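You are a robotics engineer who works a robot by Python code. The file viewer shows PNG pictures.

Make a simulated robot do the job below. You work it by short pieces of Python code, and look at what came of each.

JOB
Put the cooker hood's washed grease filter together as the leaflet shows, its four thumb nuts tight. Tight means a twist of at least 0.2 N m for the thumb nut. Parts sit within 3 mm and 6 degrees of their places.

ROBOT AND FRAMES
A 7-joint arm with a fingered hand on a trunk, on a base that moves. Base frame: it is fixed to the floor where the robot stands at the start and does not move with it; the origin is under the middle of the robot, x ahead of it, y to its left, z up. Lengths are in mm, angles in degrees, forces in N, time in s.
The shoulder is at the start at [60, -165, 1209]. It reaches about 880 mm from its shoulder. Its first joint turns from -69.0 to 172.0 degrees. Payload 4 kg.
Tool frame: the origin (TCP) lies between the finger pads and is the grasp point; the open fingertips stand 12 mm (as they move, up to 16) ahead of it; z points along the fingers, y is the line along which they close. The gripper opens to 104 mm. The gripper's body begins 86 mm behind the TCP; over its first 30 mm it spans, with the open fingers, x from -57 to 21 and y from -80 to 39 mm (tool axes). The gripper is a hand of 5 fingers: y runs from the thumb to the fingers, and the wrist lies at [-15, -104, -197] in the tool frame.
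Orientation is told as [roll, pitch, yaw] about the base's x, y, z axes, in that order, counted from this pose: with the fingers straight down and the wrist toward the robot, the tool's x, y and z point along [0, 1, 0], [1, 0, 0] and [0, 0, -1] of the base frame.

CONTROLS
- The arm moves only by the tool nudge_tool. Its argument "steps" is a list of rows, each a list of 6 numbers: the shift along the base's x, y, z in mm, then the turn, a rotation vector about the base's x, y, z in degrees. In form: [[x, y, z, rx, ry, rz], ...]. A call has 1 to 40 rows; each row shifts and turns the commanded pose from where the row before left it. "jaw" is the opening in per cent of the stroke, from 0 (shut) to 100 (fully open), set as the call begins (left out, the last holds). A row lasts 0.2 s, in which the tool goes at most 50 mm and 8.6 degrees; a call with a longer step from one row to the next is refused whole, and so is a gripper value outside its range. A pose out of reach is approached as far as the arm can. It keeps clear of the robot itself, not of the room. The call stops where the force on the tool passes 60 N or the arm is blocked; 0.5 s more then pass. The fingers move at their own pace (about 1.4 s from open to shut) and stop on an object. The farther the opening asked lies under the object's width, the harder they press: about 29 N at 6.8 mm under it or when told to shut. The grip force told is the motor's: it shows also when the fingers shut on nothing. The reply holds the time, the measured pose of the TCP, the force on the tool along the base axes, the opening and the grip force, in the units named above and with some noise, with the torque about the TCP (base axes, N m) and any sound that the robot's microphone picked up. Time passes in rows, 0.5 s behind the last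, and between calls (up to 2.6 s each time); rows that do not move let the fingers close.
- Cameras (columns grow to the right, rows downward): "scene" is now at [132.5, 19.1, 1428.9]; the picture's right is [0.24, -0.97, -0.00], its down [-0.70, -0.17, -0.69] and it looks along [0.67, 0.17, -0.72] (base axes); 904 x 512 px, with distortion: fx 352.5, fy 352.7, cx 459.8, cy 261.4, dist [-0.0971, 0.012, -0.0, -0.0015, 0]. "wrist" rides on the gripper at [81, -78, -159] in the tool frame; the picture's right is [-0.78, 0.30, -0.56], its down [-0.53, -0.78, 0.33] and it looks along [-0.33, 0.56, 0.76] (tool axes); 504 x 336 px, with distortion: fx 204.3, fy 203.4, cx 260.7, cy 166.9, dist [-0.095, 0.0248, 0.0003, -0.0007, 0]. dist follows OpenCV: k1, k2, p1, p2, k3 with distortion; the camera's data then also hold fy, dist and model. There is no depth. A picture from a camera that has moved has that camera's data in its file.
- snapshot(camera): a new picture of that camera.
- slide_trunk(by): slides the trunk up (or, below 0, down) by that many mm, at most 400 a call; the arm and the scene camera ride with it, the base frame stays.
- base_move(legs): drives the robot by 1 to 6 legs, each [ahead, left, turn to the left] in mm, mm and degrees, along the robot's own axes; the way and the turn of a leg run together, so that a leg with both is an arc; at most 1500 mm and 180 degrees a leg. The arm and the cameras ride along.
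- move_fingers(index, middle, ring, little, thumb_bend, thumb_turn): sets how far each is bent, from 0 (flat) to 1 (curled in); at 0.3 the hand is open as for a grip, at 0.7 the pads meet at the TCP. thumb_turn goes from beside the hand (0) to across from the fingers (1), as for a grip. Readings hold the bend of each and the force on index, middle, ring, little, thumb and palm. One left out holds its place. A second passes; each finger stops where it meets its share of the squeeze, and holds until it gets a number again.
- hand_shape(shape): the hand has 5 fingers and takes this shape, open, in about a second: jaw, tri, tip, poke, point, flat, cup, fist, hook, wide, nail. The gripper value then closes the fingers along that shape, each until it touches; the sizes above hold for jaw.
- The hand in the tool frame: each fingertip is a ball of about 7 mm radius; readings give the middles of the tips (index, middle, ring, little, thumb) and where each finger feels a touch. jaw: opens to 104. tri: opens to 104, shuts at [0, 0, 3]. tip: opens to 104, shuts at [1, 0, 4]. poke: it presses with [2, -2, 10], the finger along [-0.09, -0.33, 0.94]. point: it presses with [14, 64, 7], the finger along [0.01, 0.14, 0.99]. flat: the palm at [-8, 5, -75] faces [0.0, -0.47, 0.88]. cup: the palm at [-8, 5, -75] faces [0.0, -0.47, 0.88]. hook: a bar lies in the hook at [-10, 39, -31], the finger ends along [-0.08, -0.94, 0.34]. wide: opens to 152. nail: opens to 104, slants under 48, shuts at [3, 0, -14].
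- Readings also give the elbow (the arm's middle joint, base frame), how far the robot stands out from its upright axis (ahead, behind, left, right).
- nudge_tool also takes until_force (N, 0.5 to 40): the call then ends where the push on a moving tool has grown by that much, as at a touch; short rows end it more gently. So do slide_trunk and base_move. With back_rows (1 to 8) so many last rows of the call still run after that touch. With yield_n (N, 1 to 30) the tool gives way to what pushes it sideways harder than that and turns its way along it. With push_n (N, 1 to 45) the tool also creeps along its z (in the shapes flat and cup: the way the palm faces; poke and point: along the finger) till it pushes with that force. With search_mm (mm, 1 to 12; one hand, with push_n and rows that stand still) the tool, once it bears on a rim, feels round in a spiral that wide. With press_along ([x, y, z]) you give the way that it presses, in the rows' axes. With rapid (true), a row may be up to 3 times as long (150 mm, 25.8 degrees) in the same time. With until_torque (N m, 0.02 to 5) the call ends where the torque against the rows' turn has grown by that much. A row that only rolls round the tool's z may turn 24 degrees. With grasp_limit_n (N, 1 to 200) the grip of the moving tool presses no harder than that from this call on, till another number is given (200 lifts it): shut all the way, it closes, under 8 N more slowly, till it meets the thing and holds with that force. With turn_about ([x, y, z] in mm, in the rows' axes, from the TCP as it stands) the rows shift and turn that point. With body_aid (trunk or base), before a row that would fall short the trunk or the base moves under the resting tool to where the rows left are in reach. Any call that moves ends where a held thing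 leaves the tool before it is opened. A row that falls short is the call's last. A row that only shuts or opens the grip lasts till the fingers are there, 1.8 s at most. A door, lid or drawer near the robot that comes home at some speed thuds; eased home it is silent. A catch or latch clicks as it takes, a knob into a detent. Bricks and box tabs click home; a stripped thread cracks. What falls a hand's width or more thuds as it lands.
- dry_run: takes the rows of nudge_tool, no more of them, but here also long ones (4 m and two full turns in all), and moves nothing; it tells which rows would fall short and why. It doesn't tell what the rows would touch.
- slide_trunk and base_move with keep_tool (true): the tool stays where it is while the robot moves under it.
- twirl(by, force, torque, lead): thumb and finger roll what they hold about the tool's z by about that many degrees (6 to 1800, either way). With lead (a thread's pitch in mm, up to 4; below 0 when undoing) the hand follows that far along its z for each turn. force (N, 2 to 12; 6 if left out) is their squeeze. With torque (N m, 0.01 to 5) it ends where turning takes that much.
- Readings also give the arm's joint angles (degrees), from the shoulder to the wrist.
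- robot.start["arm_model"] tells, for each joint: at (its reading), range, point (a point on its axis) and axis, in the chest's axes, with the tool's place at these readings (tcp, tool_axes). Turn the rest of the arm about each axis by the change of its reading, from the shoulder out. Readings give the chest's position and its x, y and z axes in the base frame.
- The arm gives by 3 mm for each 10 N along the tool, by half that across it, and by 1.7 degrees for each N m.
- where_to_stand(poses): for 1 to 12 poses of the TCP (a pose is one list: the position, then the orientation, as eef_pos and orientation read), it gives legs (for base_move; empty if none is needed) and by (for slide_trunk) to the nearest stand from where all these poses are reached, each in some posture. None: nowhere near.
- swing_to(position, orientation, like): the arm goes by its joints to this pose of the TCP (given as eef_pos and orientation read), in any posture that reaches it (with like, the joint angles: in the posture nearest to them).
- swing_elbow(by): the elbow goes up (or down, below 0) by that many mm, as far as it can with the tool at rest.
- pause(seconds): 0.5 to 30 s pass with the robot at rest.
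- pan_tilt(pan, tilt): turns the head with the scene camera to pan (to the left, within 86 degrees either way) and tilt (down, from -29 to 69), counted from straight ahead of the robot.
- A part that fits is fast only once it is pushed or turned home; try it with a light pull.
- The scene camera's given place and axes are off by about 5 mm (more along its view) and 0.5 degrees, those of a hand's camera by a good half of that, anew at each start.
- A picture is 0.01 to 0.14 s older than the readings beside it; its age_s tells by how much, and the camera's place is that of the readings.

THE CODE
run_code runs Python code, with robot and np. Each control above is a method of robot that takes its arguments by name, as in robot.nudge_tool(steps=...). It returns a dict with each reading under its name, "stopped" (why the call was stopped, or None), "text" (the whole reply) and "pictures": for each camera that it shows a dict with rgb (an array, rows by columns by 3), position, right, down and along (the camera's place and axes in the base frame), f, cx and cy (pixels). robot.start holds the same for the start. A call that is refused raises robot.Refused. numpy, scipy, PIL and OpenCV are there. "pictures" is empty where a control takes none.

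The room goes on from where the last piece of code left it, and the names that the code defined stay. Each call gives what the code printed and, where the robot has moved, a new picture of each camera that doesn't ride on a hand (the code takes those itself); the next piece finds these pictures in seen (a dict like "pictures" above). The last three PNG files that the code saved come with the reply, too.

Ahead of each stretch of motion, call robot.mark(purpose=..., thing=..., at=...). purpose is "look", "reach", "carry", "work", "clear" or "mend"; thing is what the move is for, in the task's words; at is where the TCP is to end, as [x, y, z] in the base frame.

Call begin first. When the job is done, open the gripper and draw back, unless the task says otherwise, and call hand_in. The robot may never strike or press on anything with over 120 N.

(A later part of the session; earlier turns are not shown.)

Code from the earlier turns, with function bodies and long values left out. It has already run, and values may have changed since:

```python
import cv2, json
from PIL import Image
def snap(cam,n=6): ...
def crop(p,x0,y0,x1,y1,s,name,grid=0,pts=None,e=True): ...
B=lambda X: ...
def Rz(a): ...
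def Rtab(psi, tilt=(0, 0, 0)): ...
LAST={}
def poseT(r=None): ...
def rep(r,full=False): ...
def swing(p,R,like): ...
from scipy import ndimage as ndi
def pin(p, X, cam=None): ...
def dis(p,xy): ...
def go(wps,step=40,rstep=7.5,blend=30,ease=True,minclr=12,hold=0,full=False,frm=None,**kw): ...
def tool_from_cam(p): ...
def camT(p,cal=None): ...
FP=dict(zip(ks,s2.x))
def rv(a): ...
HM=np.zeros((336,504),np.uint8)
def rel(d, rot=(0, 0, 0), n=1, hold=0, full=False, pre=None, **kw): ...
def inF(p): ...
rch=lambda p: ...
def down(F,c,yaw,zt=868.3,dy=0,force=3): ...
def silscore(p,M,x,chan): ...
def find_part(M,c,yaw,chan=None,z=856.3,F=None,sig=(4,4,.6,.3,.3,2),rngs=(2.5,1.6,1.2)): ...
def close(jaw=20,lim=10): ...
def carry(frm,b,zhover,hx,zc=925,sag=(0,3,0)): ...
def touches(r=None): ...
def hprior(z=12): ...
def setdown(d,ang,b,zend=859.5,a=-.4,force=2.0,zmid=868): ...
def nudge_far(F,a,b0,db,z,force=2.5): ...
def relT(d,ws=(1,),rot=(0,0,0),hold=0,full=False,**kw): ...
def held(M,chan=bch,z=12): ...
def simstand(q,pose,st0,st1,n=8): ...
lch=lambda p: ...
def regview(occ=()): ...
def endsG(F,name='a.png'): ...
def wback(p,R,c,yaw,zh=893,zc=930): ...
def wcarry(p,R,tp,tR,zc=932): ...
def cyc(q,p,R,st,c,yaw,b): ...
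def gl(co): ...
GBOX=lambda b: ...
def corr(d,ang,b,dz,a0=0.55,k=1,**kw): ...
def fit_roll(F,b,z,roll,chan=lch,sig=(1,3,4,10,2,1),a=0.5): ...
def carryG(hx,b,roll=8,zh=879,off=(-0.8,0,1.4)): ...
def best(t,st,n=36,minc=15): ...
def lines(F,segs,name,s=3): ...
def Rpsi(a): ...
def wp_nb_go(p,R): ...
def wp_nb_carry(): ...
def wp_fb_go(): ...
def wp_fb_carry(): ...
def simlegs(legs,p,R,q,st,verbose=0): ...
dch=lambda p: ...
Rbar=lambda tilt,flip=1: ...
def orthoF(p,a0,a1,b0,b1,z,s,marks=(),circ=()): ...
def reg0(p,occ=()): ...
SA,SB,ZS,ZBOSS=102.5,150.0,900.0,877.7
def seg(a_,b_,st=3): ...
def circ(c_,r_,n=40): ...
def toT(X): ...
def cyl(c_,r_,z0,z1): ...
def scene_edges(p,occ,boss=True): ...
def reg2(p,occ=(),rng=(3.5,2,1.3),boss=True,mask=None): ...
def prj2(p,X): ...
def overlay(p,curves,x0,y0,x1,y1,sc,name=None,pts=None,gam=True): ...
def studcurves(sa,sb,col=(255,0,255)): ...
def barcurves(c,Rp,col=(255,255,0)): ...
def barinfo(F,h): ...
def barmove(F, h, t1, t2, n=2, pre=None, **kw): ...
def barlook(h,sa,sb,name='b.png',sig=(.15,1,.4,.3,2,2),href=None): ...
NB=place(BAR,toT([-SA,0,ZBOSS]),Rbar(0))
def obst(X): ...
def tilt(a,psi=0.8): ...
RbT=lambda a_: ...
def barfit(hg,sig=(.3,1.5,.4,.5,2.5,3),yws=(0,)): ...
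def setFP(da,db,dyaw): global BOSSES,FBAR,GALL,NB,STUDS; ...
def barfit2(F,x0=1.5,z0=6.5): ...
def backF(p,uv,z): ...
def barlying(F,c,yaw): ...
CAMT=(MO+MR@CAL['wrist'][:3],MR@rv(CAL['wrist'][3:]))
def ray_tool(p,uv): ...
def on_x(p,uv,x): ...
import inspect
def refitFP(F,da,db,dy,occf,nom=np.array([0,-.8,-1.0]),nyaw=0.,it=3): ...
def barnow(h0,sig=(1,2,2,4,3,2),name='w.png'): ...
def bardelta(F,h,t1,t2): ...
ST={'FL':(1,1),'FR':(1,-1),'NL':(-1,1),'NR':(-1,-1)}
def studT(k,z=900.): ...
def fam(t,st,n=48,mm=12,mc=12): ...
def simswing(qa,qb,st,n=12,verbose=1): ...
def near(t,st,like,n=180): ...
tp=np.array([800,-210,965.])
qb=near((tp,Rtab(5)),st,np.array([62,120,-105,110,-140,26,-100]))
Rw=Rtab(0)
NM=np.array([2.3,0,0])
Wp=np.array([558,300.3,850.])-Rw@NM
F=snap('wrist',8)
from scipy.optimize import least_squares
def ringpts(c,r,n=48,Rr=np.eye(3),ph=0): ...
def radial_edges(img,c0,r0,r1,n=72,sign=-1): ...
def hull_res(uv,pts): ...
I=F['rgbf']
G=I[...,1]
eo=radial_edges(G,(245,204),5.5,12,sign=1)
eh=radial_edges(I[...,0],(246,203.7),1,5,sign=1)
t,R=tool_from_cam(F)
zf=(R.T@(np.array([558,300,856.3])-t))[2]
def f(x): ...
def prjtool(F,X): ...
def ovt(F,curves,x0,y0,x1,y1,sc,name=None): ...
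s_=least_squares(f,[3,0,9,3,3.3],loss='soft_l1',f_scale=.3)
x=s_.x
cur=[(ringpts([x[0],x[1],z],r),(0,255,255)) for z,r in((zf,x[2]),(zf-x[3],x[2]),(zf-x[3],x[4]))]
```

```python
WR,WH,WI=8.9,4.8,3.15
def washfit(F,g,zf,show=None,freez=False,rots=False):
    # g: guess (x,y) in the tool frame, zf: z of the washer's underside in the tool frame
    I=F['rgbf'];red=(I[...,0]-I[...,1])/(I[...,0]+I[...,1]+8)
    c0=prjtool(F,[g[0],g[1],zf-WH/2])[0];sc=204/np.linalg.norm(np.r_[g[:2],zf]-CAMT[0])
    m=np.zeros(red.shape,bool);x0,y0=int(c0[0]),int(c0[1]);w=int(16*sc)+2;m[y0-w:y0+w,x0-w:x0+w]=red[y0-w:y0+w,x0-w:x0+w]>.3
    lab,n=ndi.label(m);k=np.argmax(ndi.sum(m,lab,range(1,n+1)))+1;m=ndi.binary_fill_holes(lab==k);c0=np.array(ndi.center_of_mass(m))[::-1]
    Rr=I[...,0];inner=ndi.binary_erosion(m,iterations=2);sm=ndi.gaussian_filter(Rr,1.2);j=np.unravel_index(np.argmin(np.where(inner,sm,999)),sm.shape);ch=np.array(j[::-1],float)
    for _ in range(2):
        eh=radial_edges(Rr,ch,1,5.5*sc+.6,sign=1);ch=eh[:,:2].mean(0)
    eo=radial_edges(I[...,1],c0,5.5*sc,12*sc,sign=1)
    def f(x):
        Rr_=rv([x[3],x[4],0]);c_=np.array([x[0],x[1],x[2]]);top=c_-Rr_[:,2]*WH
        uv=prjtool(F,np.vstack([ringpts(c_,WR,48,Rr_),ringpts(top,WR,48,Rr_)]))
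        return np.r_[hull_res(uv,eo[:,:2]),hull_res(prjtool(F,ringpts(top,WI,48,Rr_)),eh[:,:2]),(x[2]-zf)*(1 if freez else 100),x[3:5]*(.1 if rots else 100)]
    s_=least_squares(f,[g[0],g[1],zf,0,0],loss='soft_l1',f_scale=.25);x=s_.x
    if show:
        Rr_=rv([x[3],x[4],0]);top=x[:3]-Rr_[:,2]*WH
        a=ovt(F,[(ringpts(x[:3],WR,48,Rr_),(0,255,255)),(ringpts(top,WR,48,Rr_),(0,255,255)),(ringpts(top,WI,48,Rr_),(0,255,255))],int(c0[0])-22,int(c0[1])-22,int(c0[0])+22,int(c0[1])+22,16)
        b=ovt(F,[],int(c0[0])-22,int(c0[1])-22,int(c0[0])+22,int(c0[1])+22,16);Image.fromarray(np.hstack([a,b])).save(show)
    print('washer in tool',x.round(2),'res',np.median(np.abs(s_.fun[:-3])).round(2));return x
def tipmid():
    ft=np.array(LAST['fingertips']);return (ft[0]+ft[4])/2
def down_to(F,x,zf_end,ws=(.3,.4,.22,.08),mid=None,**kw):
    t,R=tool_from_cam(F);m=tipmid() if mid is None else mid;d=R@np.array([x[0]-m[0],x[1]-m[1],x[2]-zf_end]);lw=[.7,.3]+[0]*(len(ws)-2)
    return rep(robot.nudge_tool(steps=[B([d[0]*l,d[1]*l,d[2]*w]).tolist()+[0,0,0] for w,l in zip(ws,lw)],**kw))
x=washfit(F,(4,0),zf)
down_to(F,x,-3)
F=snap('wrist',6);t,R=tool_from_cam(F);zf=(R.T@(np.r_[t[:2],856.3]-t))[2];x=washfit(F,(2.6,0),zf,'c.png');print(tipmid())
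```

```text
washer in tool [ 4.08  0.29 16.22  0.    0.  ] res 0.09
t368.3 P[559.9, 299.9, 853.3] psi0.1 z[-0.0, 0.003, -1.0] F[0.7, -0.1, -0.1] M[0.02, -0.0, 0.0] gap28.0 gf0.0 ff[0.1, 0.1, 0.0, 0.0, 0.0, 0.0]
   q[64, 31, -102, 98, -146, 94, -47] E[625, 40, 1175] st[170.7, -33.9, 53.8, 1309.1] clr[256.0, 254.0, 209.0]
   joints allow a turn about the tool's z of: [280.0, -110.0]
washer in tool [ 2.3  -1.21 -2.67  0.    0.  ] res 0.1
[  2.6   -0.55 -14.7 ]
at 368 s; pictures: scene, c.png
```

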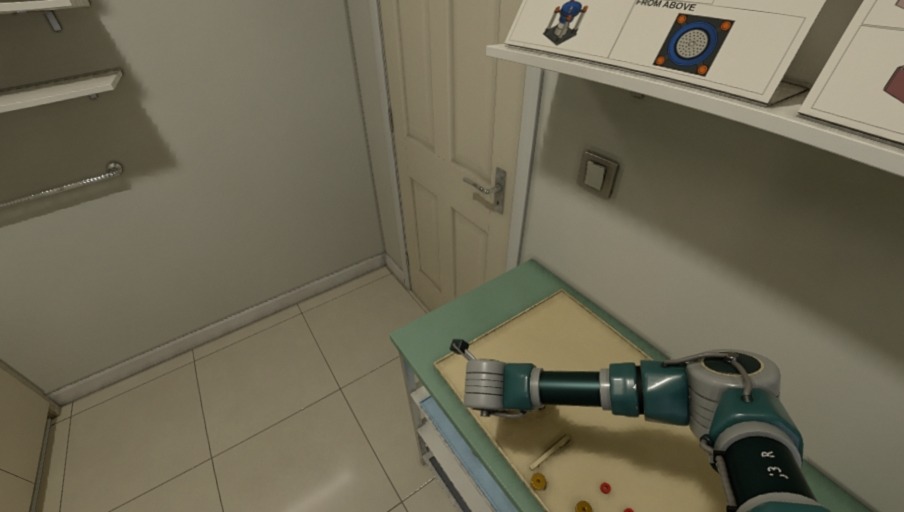

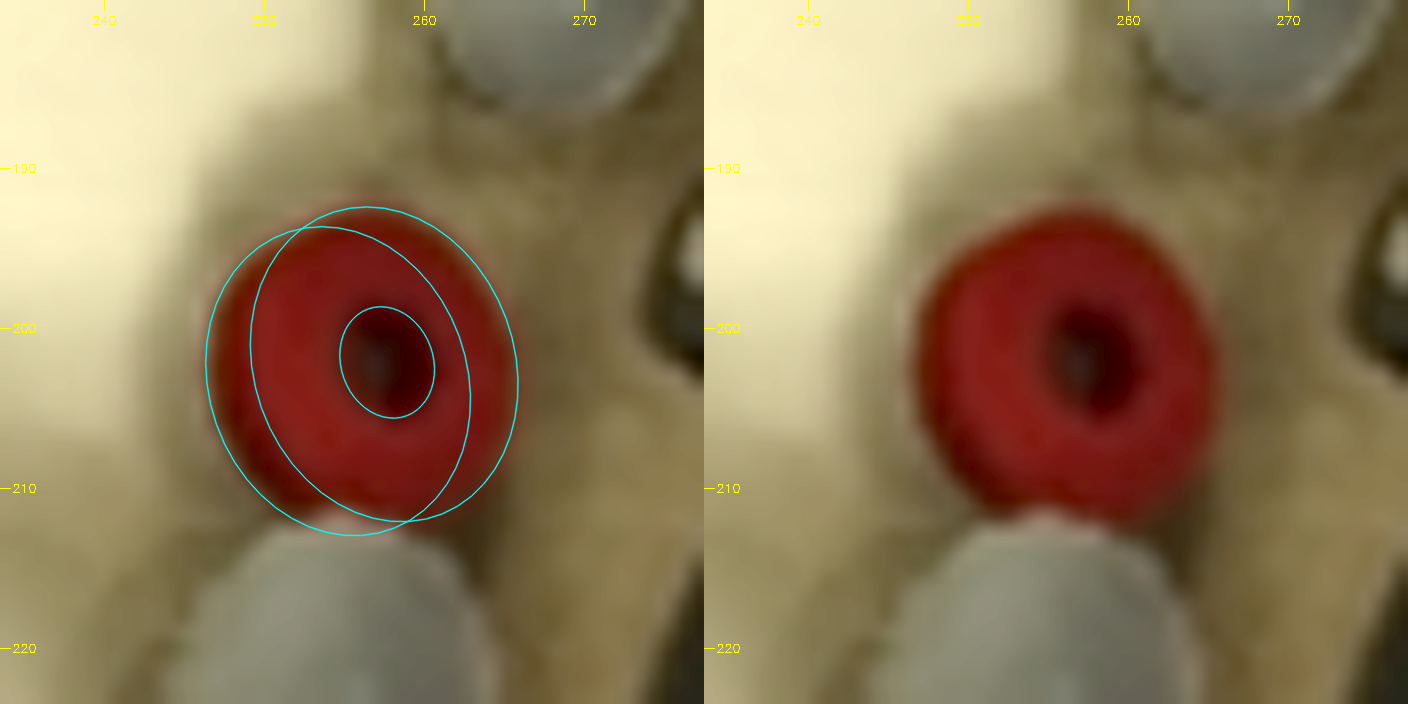

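```python
r=rep(robot.nudge_tool(steps=[[0,0,-1.5,0,0,0]]+[[0]*6]*3,push_n=3),True);print(touches())
tc=touches()
if tc[0] and tc[4]:
    r=rep(robot.nudge_tool(steps=[[0]*6]*3,jaw=0,grasp_limit_n=5,push_n=3),True);print(touches())
    robot.mark(purpose='carry',thing='red washer',at=B(studT('FL',880)).tolist())
    r=rep(robot.nudge_tool(steps=[[0,0,z,0,0,0] for z in (1,1.5,3,6,8)]),True);print(touches())
    F=snap('wrist',6);x=washfit(F,(2.3,0),-6.5,'c.png',rots=True)
```

```text
t369.3 P[560.8, 300.5, 848.4] psi0.1 z[-0.0, 0.003, -1.0] F[0.4, 0.6, 0.7] M[-0.01, -0.01, 0.0] gap28.1 gf0.0 ff[1.4, 0.0, 0.0, 0.1, 0.0, 0.0]
   q[64, 30, -102, 97, -146, 93, -47] E[620, 39, 1170] st[170.6, -34.1, 53.8, 1309.2] clr[257.0, 256.0, 212.0]
   mean force: [0.17, 0.06, 0.37] / touch: [[5.5, 16.1, -7.3], -, -, -, -] / joints allow a turn about the tool's z of: [280.0, -110.0]
   tips[[3.0, 20.8, -13.6], [-9.3, -4.6, -47.8], [-24.8, -6.7, -55.4], [-35.6, -7.7, -61.5], [2.5, -22.5, -15.2]] bend[0.71, 0.93, 0.95, 0.96, 0.5, 1.0]
[[5.5, 16.1, -7.3], None, None, None, None]
at 369 s; pictures: scene
```

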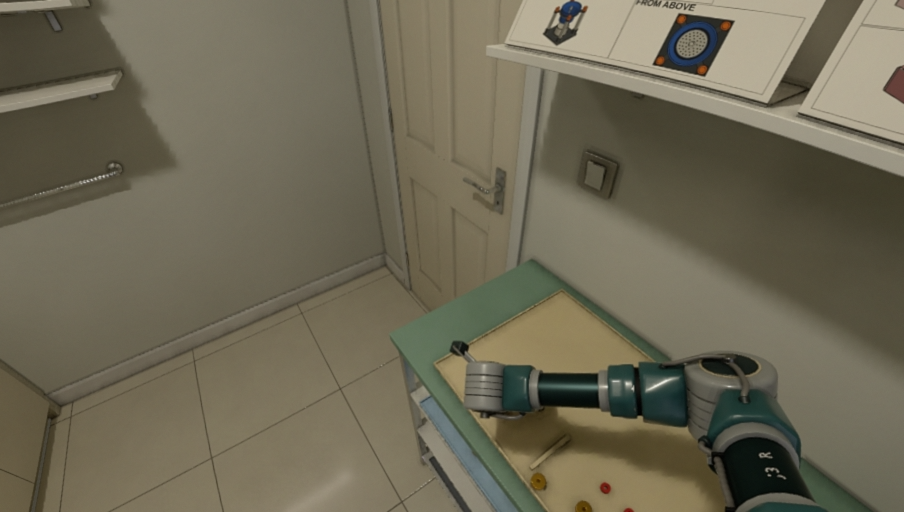

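```python
r=rep(robot.nudge_tool(steps=[[0]*6]*2,push_n=3),True);print(touches())
r=rep(robot.nudge_tool(steps=[[0]*6]*3,jaw=0,grasp_limit_n=5,push_n=3),True);print(touches())
robot.mark(purpose='carry',thing='red washer',at=B(studT('FL',880)).tolist())
r=rep(robot.nudge_tool(steps=[[0,0,z,0,0,0] for z in (1,1.5,3,6,8)]),True);print(touches())
F=snap('wrist',6);x=washfit(F,(2.3,0),-6.5,'c.png',rots=True)
```

```text
t369.9 P[560.8, 300.8, 847.9] psi0.1 z[-0.0, 0.005, -1.0] F[0.7, 0.9, 3.1] M[0.01, -0.03, 0.0] gap28.5 gf0.0 ff[2.4, 0.0, 0.0, 0.0, 0.6, 0.0]
   q[64, 30, -102, 97, -146, 93, -47] E[620, 39, 1170] st[170.5, -34.2, 53.8, 1309.1] clr[256.0, 256.0, 212.0]
   mean force: [0.82, -0.28, 2.66] / touch: [[6.1, 16.8, -7.3], -, -, -, [2.1, -21.9, -6.9]] / joints allow a turn about the tool's z of: [280.0, -110.0]
   tips[[1.8, 20.9, -14.0], [-9.3, -4.6, -47.8], [-24.8, -6.7, -55.4], [-35.6, -7.7, -61.5], [2.5, -22.5, -15.2]] bend[0.71, 0.93, 0.95, 0.96, 0.5, 1.0]
[[6.1, 16.8, -7.3], None, None, None, [2.1, -21.9, -6.9]]
t371.0 P[560.9, 300.8, 848.5] psi0.1 z[-0.0, 0.005, -1.0] F[1.7, 0.2, 3.5] M[0.02, -0.0, -0.01] gap12.7 gf5.1 ff[3.7, 0.0, 0.0, 0.0, 1.5, 0.0]
   q[64, 30, -102, 97, -146, 93, -47] E[620, 39, 1170] st[170.3, -34.4, 53.8, 1309.2] clr[256.0, 256.0, 212.0]
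   mean force: [0.55, -0.14, 3.38] / touch: [[5.4, 8.5, -9.0], -, -, -, [1.6, -10.3, -11.5]] / joints allow a turn about the tool's z of: [280.0, -110.0]
   tips[[2.8, 12.1, -13.7], [-7.7, -4.3, -47.4], [-24.8, -6.7, -55.4], [-35.6, -7.7, -61.5], [1.8, -16.7, -15.3]] bend[0.74, 0.93, 0.95, 0.96, 0.5, 1.0]
[[5.4, 8.5, -9.0], None, None, None, [1.6, -10.3, -11.5]]
t372.5 P[559.8, 300.1, 865.8] psi0.1 z[-0.002, 0.003, -1.0] F[-0.7, -0.5, 0.5] M[0.02, -0.0, 0.02] gap12.5 gf4.6 ff[3.8, 0.0, 0.0, 0.1, 4.0, 0.0]
   q[65, 31, -101, 100, -145, 95, -48] E[625, 38, 1179] st[170.7, -33.9, 53.8, 1309.1] clr[257.0, 251.0, 203.0]
   touch: [[1.2, 6.9, -10.1], -, -, -, [-1.2, -9.3, -7.5]] / joints allow a turn about the tool's z of: [280.0, -110.0]
   tips[[2.9, 13.5, -13.7], [-8.6, -3.1, -57.6], [-24.9, -4.9, -64.1], [-37.1, -6.4, -69.1], [2.8, -14.9, -14.6]] bend[0.74, 0.99, 1.0, 1.0, 0.5, 1.0]
[[1.2, 6.9, -10.1], None, None, None, [-1.2, -9.3, -7.5]]
washer in tool [  0.47   0.22  -6.5   33.04 -17.98] res 1.0
at 373 s; pictures: scene, c.png
```

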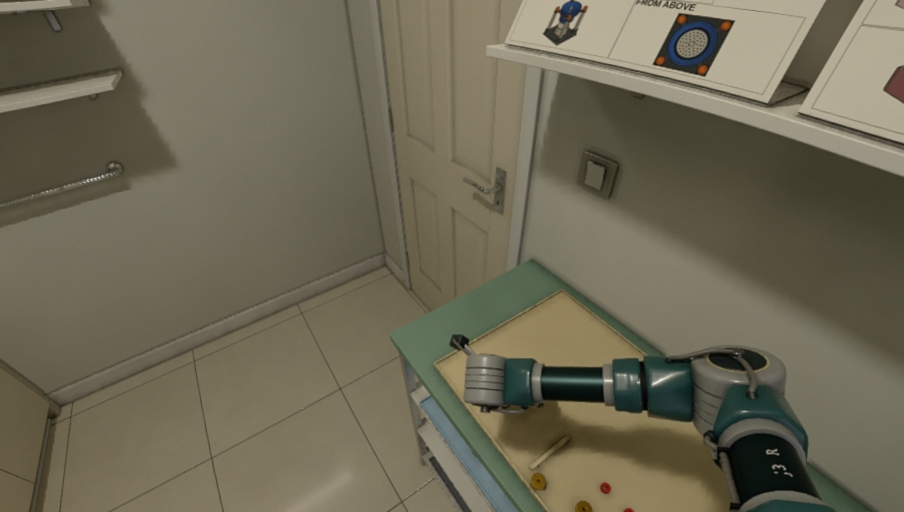

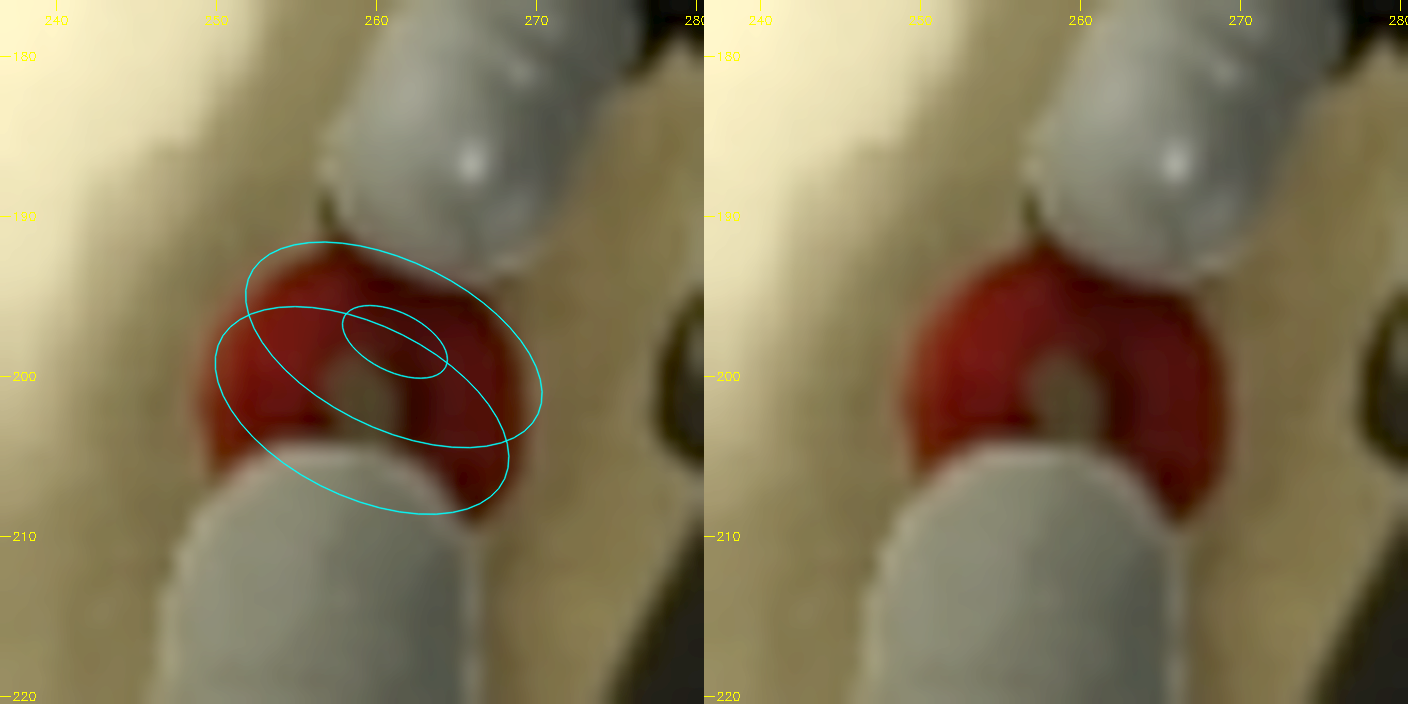

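```python
def washheld(F,x0,show='c.png',wi=3.4,zsig=1.5,verbose=True):
    I=F['rgbf'];red=(I[...,0]-I[...,1])/(I[...,0]+I[...,1]+8);ft=np.array(LAST['fingertips'])
    c0=prjtool(F,[x0[0],x0[1],x0[2]-WH/2])[0]
    # occluders: finger capsules
    def occ(P,mar=1.2):
        o=np.zeros(len(P),bool)
        for tip,r,dirn in ((ft[0],7,np.array([0,.6,-.8])),(ft[4],8,np.array([0,-.7,-.7]))):
            for k in (0,4,8,12):
                X=tip+dirn*k;uv=prjtool(F,X)[0];o|=np.linalg.norm(P-uv,axis=1)<r*204/np.linalg.norm(X-CAMT[0])+mar
        return o
    eo=radial_edges(I[...,1],c0,7,13,120,sign=1);eo=eo[~occ(eo[:,:2])]
    eh=radial_edges(I[...,1],c0,.5,5.5,60,sign=-1);eh=eh[(~occ(eh[:,:2],.8))&(eh[:,2]>4)]
    def f(x):
        Rr_=rv([x[3],x[4],0]);c_=x[:3];top=c_-Rr_[:,2]*WH
        uv=prjtool(F,np.vstack([ringpts(c_,WR,48,Rr_),ringpts(top,WR,48,Rr_)]))
        rh=np.maximum(hull_res(prjtool(F,ringpts(top,wi,48,Rr_)),eh[:,:2]),hull_res(prjtool(F,ringpts(c_,wi,48,Rr_)),eh[:,:2])) if len(eh) else []
        return np.r_[hull_res(uv,eo[:,:2]),rh,(x[2]-x0[2])/zsig*.3,x[3:5]*.01]
    out=[]
    for g in ((0,0),(-10,-20),(-20,-25),(-25,-40)):
        s_=least_squares(f,np.r_[x0[:3],g],loss='soft_l1',f_scale=.25);out.append((s_.cost,s_.x))
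        if verbose: print('  ',round(s_.cost,2),s_.x.round(2))
    x=min(out,key=lambda o:o[0])[1];Rr_=rv([x[3],x[4],0]);top=x[:3]-Rr_[:,2]*WH
    bx=(int(c0[0])-20,int(c0[1])-20,int(c0[0])+20,int(c0[1])+20)
    a=ovt(F,[(ringpts(p_,r_,48,Rr_),(0,255,255)) for p_ in (x[:3],top) for r_ in (WR,wi)],*bx,18);b=ovt(F,[],*bx,18)
    for u_,v_ in np.vstack([eo[:,:2],eh[:,:2]]): cv2.circle(b,(int((u_-bx[0]+.5)*18),int((v_-bx[1]+.5)*18)),2,(0,255,0),-1)
    Image.fromarray(np.hstack([a,b])).save(show);return x
xw=washheld(F,np.array([0,-1,-6.5]))
```

```text
1.2 [ 0.94 -0.45 -5.99 -3.27 -9.1 ]
   1.2 [ 0.94 -0.45 -5.99 -3.27 -9.1 ]
   1.2 [ 0.94 -0.45 -5.99 -3.27 -9.1 ]
   1.78 [ -0.05   0.93  -7.2  -47.92 -41.34]
at 373 s; pictures: c.png
```

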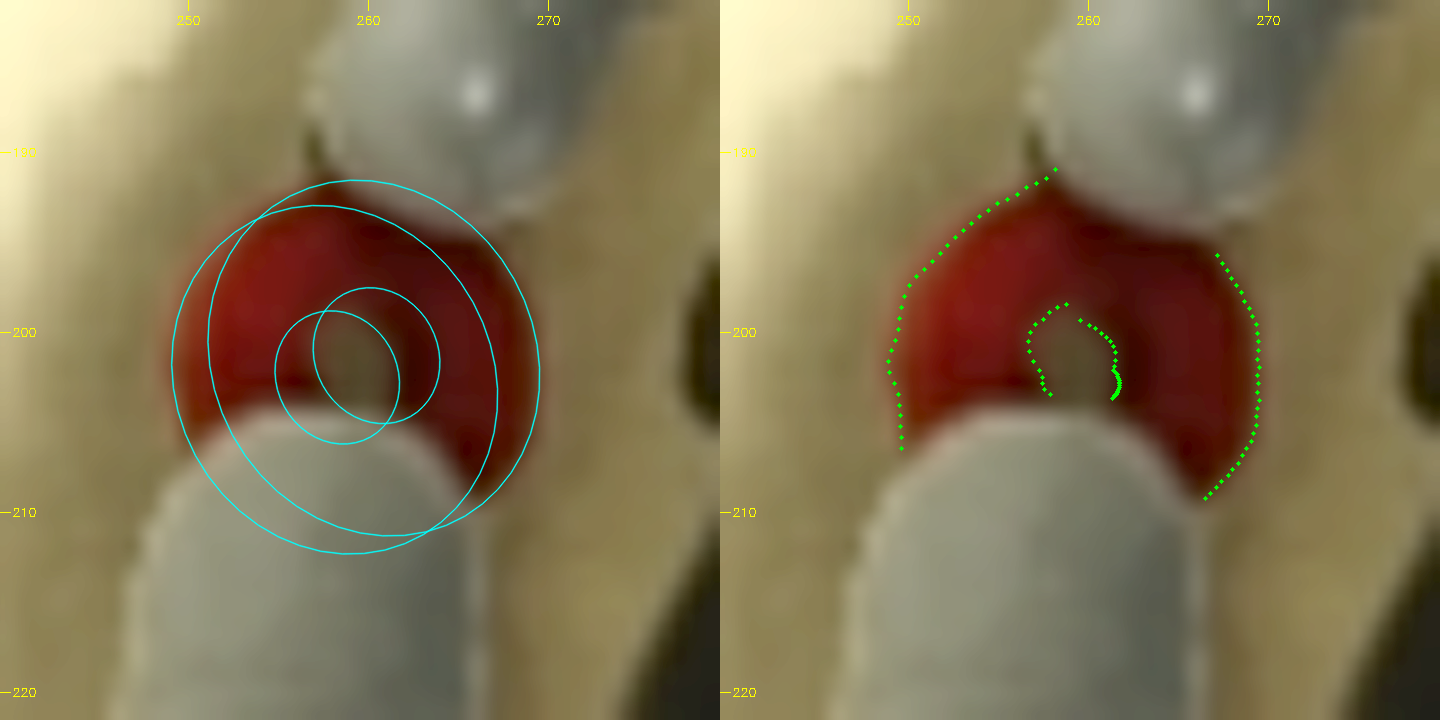

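```python
FW=F;x2=washheld(F,np.array([0,-1,-5.6]),wi=3.6,verbose=False);print(x2.round(2))
xw=np.array([.75,-.25,-5.6,-2,-7])
Rs=Rtab(-25)
def over(k,xh,Rs,z): return studT(k,z)-Rs@np.array(xh[:3])
p,R=poseT();tgt=over('FL',xw,Rs,911)
go([(p+[4,-6,32],R),(np.array([760,-20,925.]),Rtab(-10)),(tgt+[-14,14,8],Rs),(tgt+[-1,0,0],Rs)],blend=25)
print(touches())
F=snap('wrist',8);F['off']=np.zeros(3);reg2(F,NB+FBAR)
Image.fromarray(F['rgb']).resize((1512,1008),Image.BICUBIC).save('w.png')
t,R=F['tool'];cw=t+R@xw[:3];print('washer underside',inF(cw).round(2))
def ringc(F,x,r,h,ri):
    t,R=F['tool'];Rr_=rv([x[3],x[4],0]);top=x[:3]-Rr_[:,2]*h
    return [(t+ringpts(p_,r_,48,Rr_)@R.T,(0,255,255)) for p_ in (x[:3],top) for r_ in (r,ri)]
a=overlay(F,studcurves(1,1)+ringc(F,xw,WR,WH,3.5),228,180,280,230,15);b=overlay(F,[],228,180,280,230,15);Image.fromarray(np.hstack([a,b])).save('c.png')
```

```text
[ 1.58 -0.98 -6.9  -2.59 -5.03]
t377.0 P[883.4, -311.5, 906.5] psi-25.1 z[0.002, -0.005, -1.0] F[-0.3, -1.2, -0.1] M[0.01, -0.02, -0.02] gap12.1 gf5.1 ff[3.7, 0.0, 0.0, 0.1, 3.8, 0.0]
   q[61, 105, -112, 82, -133, 29, -81] E[565, -334, 1336] st[171.8, -39.5, 53.8, 1309.9] clr[63.0, 4.0, 113.0]
   touch: [[2.1, 7.2, -10.0], -, -, -, [-1.0, -9.3, -8.0]] / joints allow a turn about the tool's z of: [110.0, -100.0]
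[[2.1, 7.2, -10.0], None, None, None, [-1.0, -9.3, -8.0]]
reg2 [ 0.78 -0.45 -0.72  0.01 -0.01 -0.12] 97 0.38 tool in frame [102.97 146.95 904.35]
washer underside [103.04 147.74 909.95]
at 377 s; pictures: scene, w.png, c.png
```

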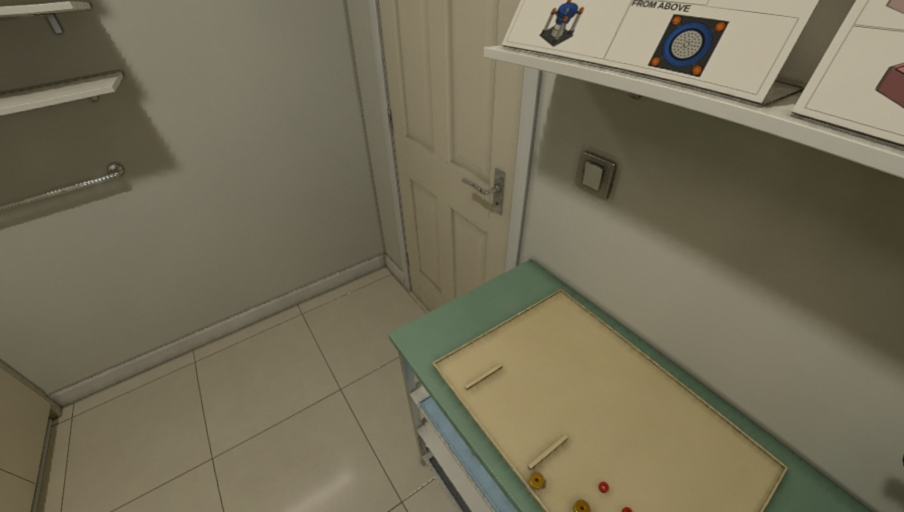

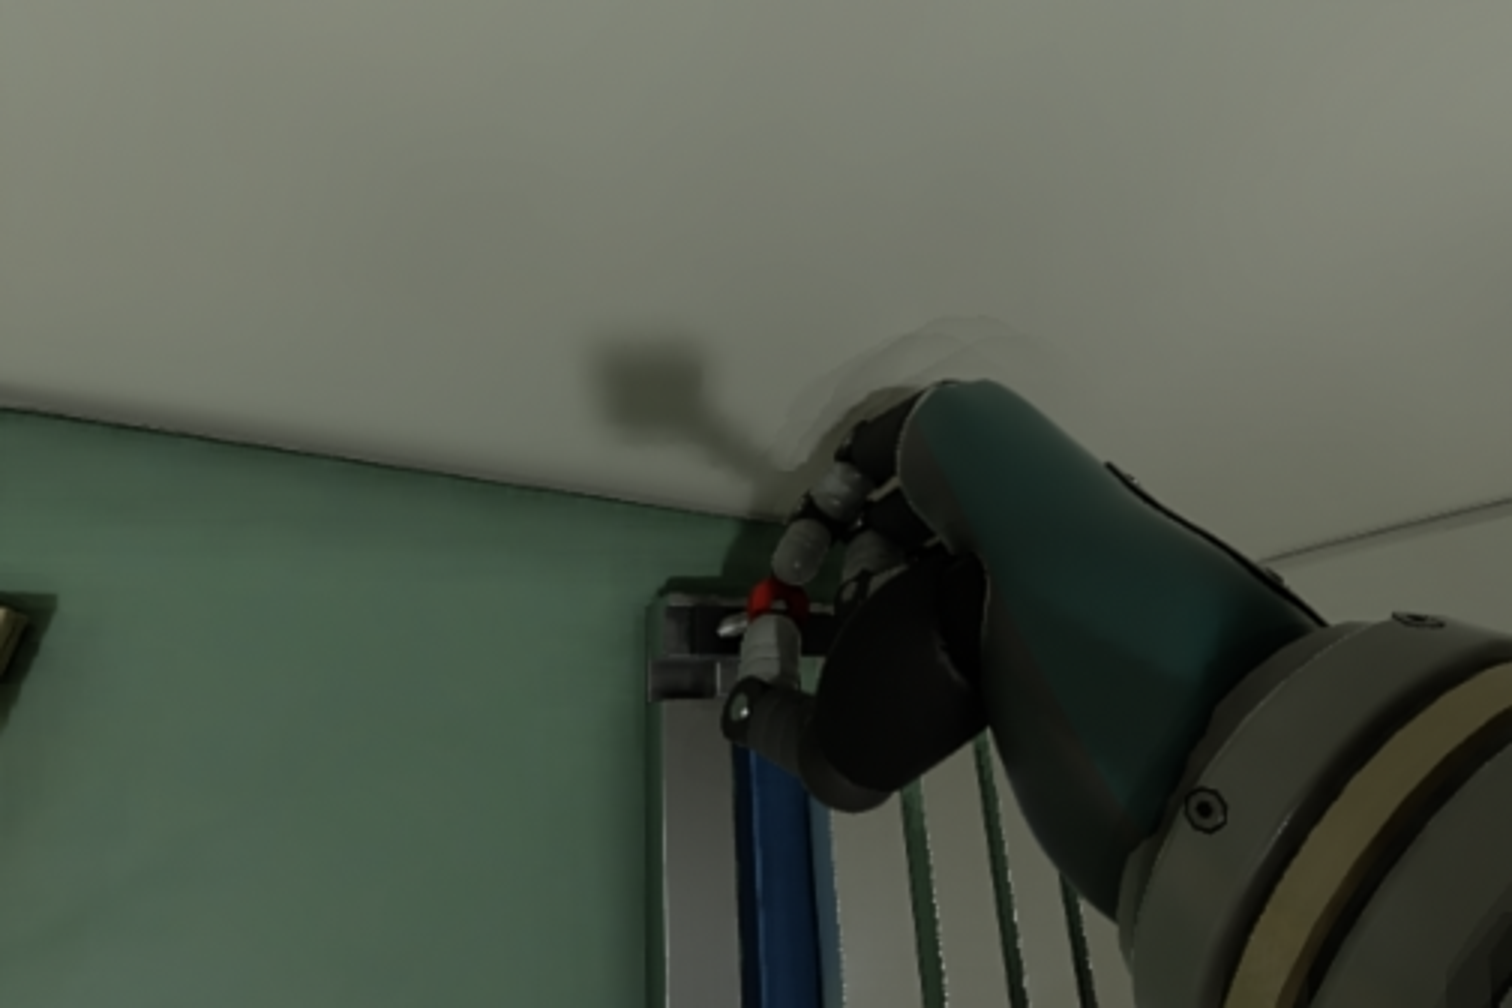

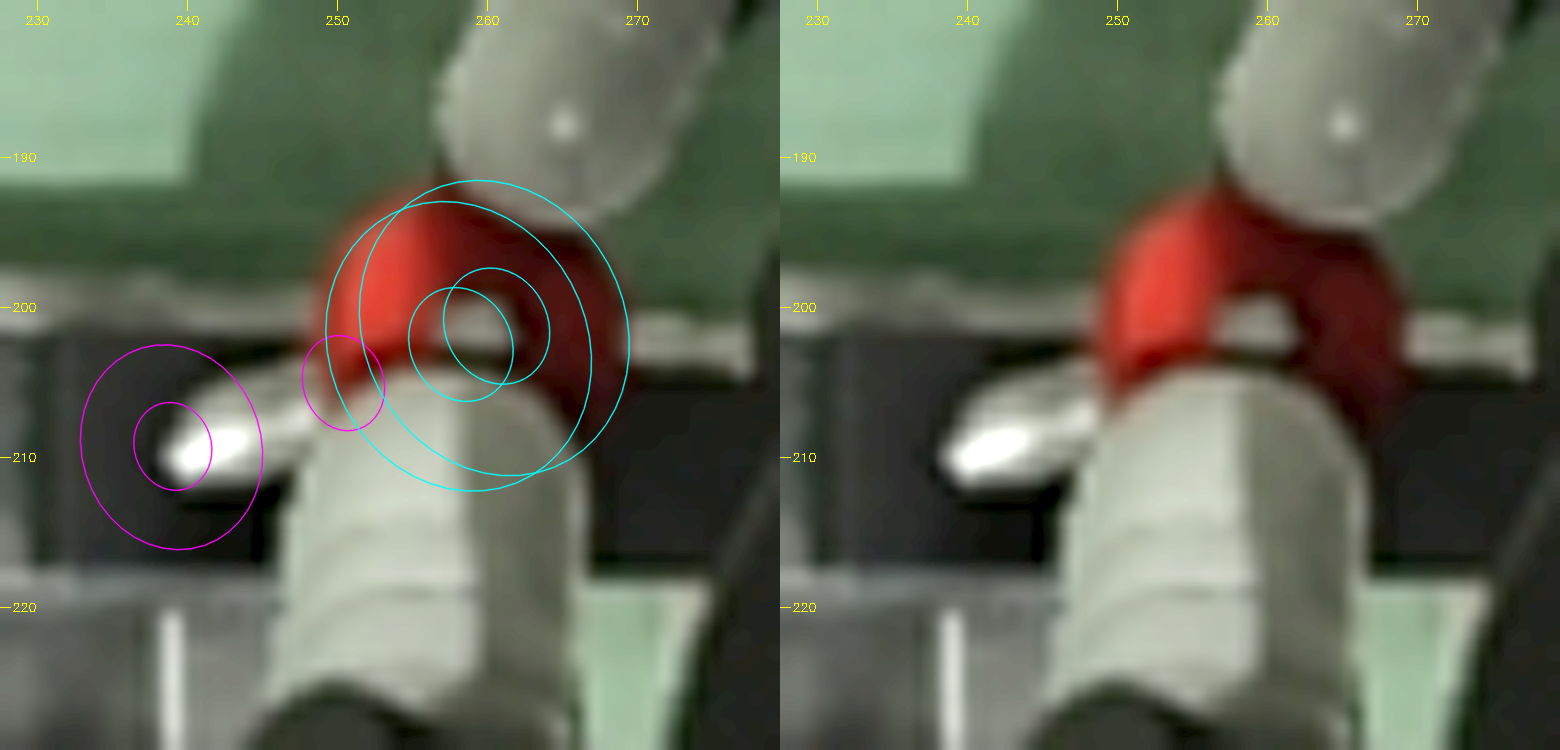

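```python
def studsil(F,k,z0=882.7,z1=900.,r=3.):
    o=F['cam'][0];c_=studT(k,z0);d=c_[:2]-o[:2];d/=np.linalg.norm(d);n=np.r_[-d[1],d[0],0]
    cur=[(ringpts(c_,r),(255,0,255)),(ringpts(studT(k,z1),2.3),(255,0,255))]
    for s_ in(1,-1): cur.append((np.array([c_+s_*r*n,studT(k,z1-.7)+s_*r*n]),(255,0,255)))
    sa,sb=ST[k];cur.append((toT(np.array([[sa*SA-8,sb*100,882.7],[sa*SA-8,sb*161.5,882.7],[sa*SA+8,sb*161.5,882.7],[sa*SA+8,sb*100,882.7]])),(255,255,0)))
    return cur
a=overlay(F,studsil(F,'FL'),212,188,272,238,14);b=overlay(F,[],212,188,272,238,14);Image.fromarray(np.hstack([a,b])).save('c.png')
overlay(F,[],200,170,360,336,6,'d.png',pts=F['regpts'])
```

```text
at 377 s; pictures: c.png, d.png
```

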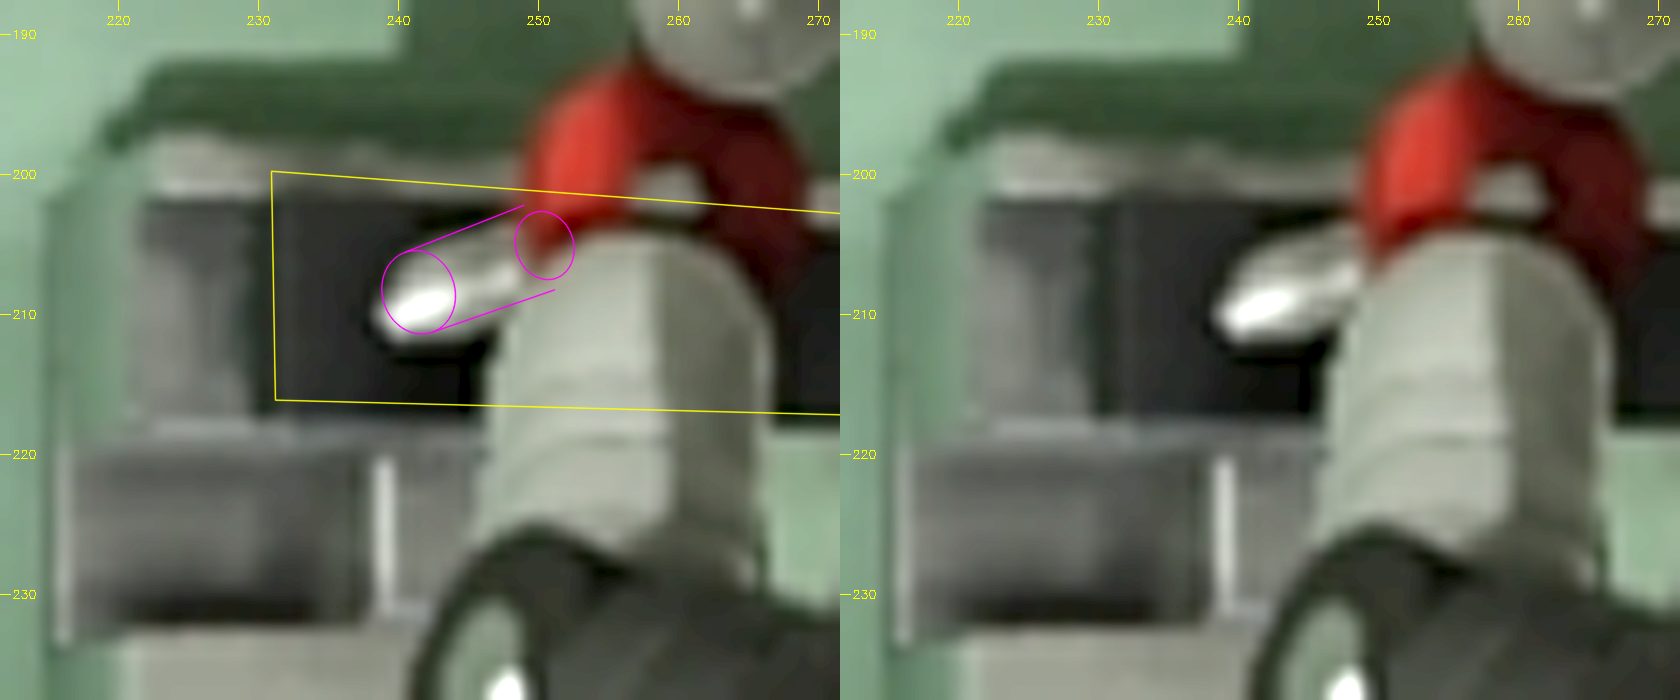

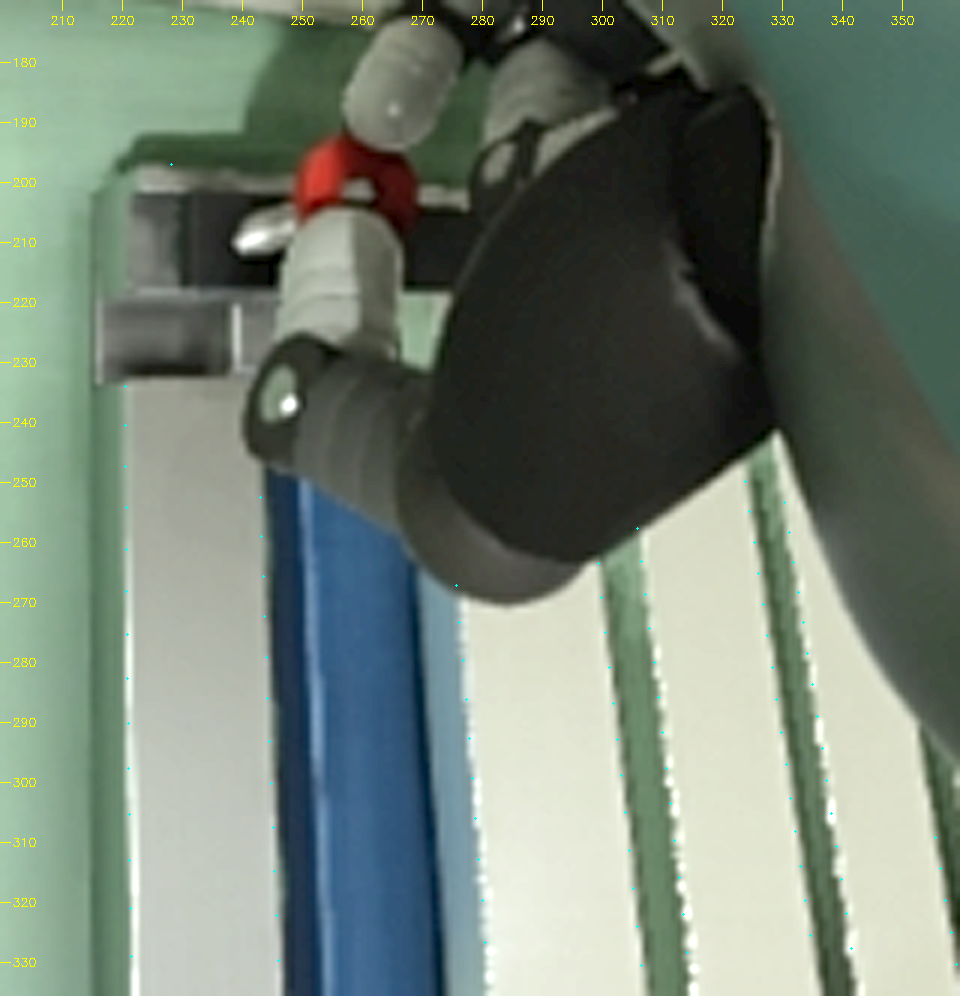

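```python
def shiftF(F,da,db,dz=0):
    d=Rz(FP['yaw'])@[da,db,dz];F['cam']=(F['cam'][0]+d,F['cam'][1]);F['tool']=(F['tool'][0]+d,F['tool'][1])
def baredges(F,k):
    # offset (along a) of the camera that lays the bar's long top edges on the picture
    sa,sb=ST[k];g=np.log(F['rgbf'].mean(2)+10);out=[]
    for e in (-8,8):
        bs=np.r_[np.arange(157,160,1.),np.arange(60,146,2.)]*sb;X=toT(np.c_[np.full(len(bs),sa*SA+e),bs,np.full(len(bs),882.7)])
        uv=prj2(F,X);ok=(uv[:,0]>3)&(uv[:,0]<500)&(uv[:,1]>3)&(uv[:,1]<332);ok[ok]&=HM[uv[ok,1].astype(int),uv[ok,0].astype(int)]==0
        ds=np.arange(-3,3.01,.1);pr=np.array([ndi.map_coordinates(g,prj2(F,X[ok]+Rz(FP['yaw'])@[d,0,0]).T[::-1],order=3).mean() for d in ds]) if ok.any() else ds*0
        gr=np.sign(e)*(pr[8:]-pr[:-8]);out.append((round(ds[4+gr.argmax()],2),round(gr.max(),2),int(ok.sum())))
    return out
def look(k,xh,r=None,h=None,ri=3.5,name='c.png',da=0,db=0,F=None,n=8):
    F=snap('wrist',n) if F is None else F
    F['off']=np.zeros(3);F.pop('cam',None);F.pop('tool',None);reg2(F,NB+FBAR)
    if da or db: shiftF(F,da,db)
    t,R=F['tool'];cw=inF(t+R@xh[:3]);sa,sb=ST[k];print('bar edges',baredges(F,k),' underside - stud',(cw-[sa*SA,sb*SB,900]).round(2))
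    a=overlay(F,studsil(F,k)+ringc(F,xh,r or WR,h or WH,ri),218,180,282,236,13);b=overlay(F,[],218,180,282,236,13);Image.fromarray(np.hstack([a,b])).save(name)
    return F,cw-[sa*SA,sb*SB,900]
print(baredges(F,'FL'))
r=rel([-1.4,2.3,-7.3],n=2,pre=-2.5)
F,e=look('FL',xw)
```

```text
[(np.float64(-2.6), np.float64(-0.0), 0), (np.float64(-1.0), np.float64(0.29), 10)]
t378.3 P[882.2, -308.8, 899.0] psi-25.1 z[0.002, -0.005, -1.0] F[0.4, 0.7, 0.1] M[-0.01, 0.02, 0.01] gap12.1 gf5.0 ff[3.6, 0.0, 0.0, 0.1, 3.7, 0.1]
   q[61, 104, -114, 82, -135, 29, -79] E[571, -331, 1338] st[171.7, -39.5, 53.8, 1309.9] clr[60.0, 5.0, 111.0]
   touch: [[1.9, 7.6, -9.9], -, -, -, [-1.0, -8.5, -7.7]] / joints allow a turn about the tool's z of: [110.0, -100.0]
reg2 [ 0.75  0.36 -1.2   0.01 -0.   -0.06] 86 0.31 tool in frame [102.26 150.26 896.6 ]
bar edges [(np.float64(-2.6), np.float64(-0.0), 0), (np.float64(-0.9), np.float64(0.19), 5)]  underside - stud [-0.18  1.06  2.2 ]
at 378 s; pictures: scene, c.png
```

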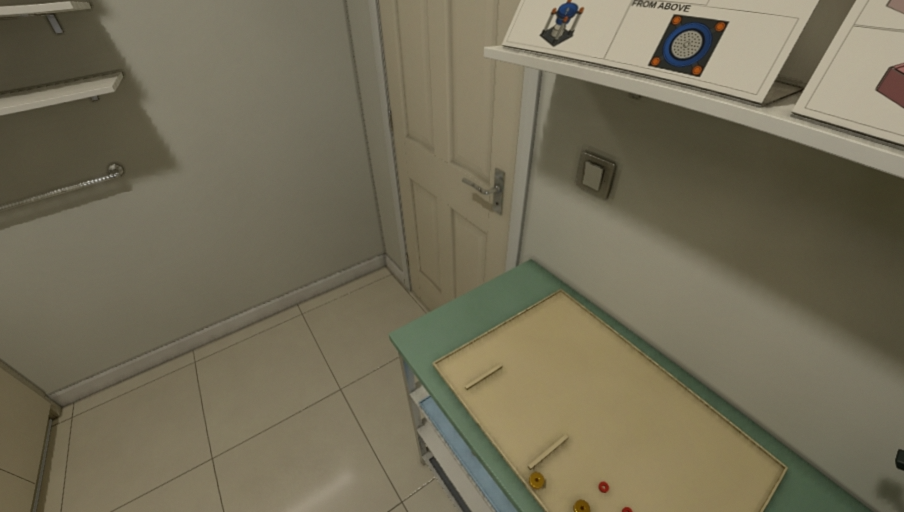

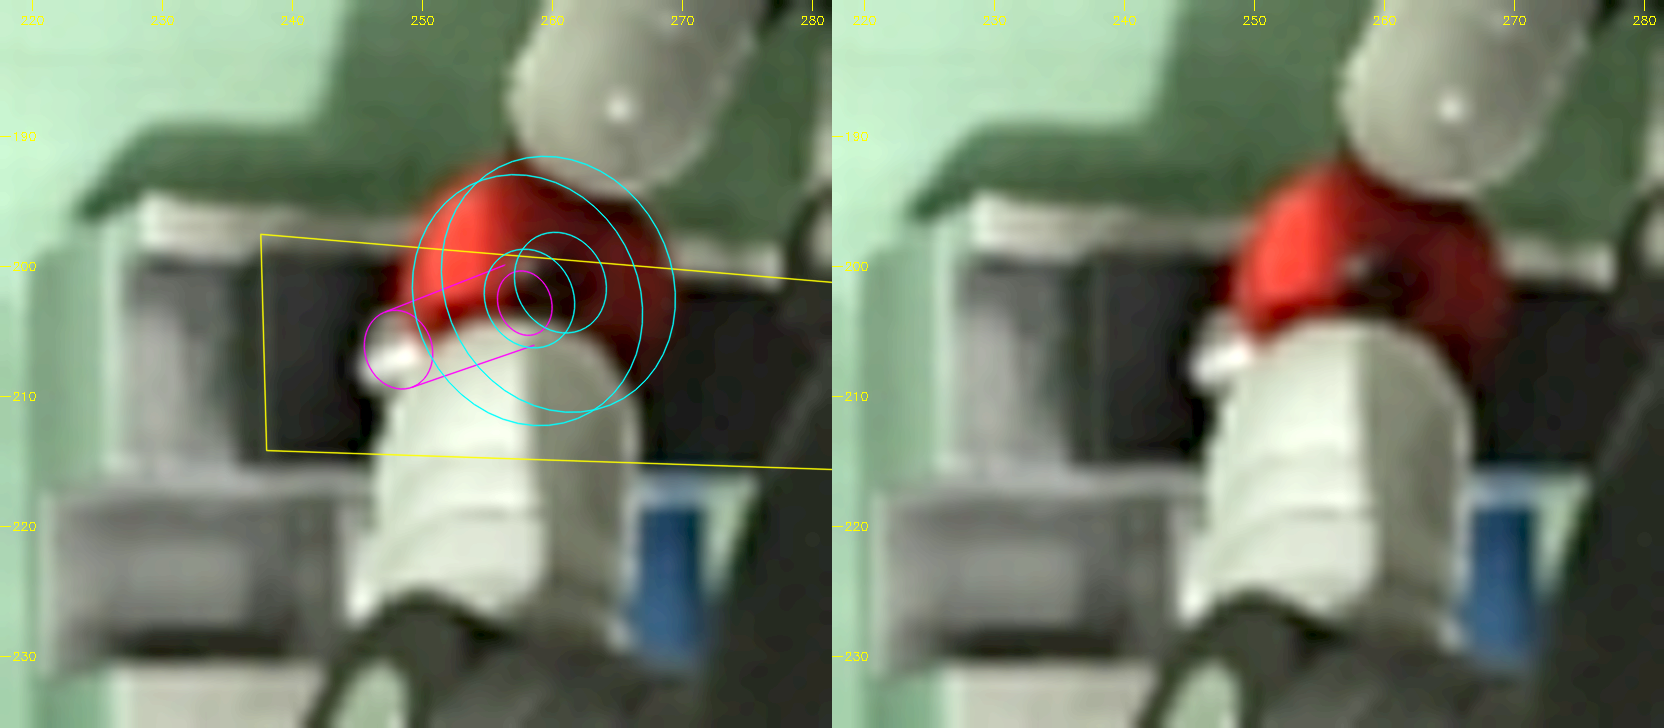

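```python
r=rel([-.4,-1.0,-6],n=3,pre=-.3,hold=2,until_force=2);print(touches())
F,e=look('FL',xw)
```

```text
t379.7 P[882.6, -308.1, 897.1] psi-25.1 z[0.002, -0.005, -1.0] F[-0.3, -0.9, 0.1] M[0.0, 0.02, -0.01] gap12.3 gf5.3 ff[4.0, 0.0, 0.1, 0.1, 4.0, 0.0]
   q[61, 104, -114, 82, -136, 29, -78] E[568, -332, 1335] st[171.7, -39.5, 53.8, 1309.9] clr[58.0, 6.0, 111.0]
   STOP stopped in row 4: the force on the tool changed by as much as was asked; the commanded pose now lies on the row's line, as far along as the tool got
   touch: [[0.6, 7.8, -9.6], -, -, -, [-0.9, -9.4, -8.0]] / joints allow a turn about the tool's z of: [110.0, -100.0] / stopped in row 4: the force on the tool changed by as much as was asked; the commanded pose now lies on the row's line, as far along as the tool got
[[0.6, 7.8, -9.6], None, None, None, [-0.9, -9.4, -8.0]]
reg2 [ 0.86 -0.13 -1.33  0.01 -0.   -0.09] 86 0.32 tool in frame [100.9  150.51 895.01]
bar edges [(np.float64(-2.6), np.float64(-0.0), 0), (np.float64(-1.5), np.float64(0.26), 4)]  underside - stud [-1.54  1.32  0.61]
at 380 s; pictures: scene, c.png
```

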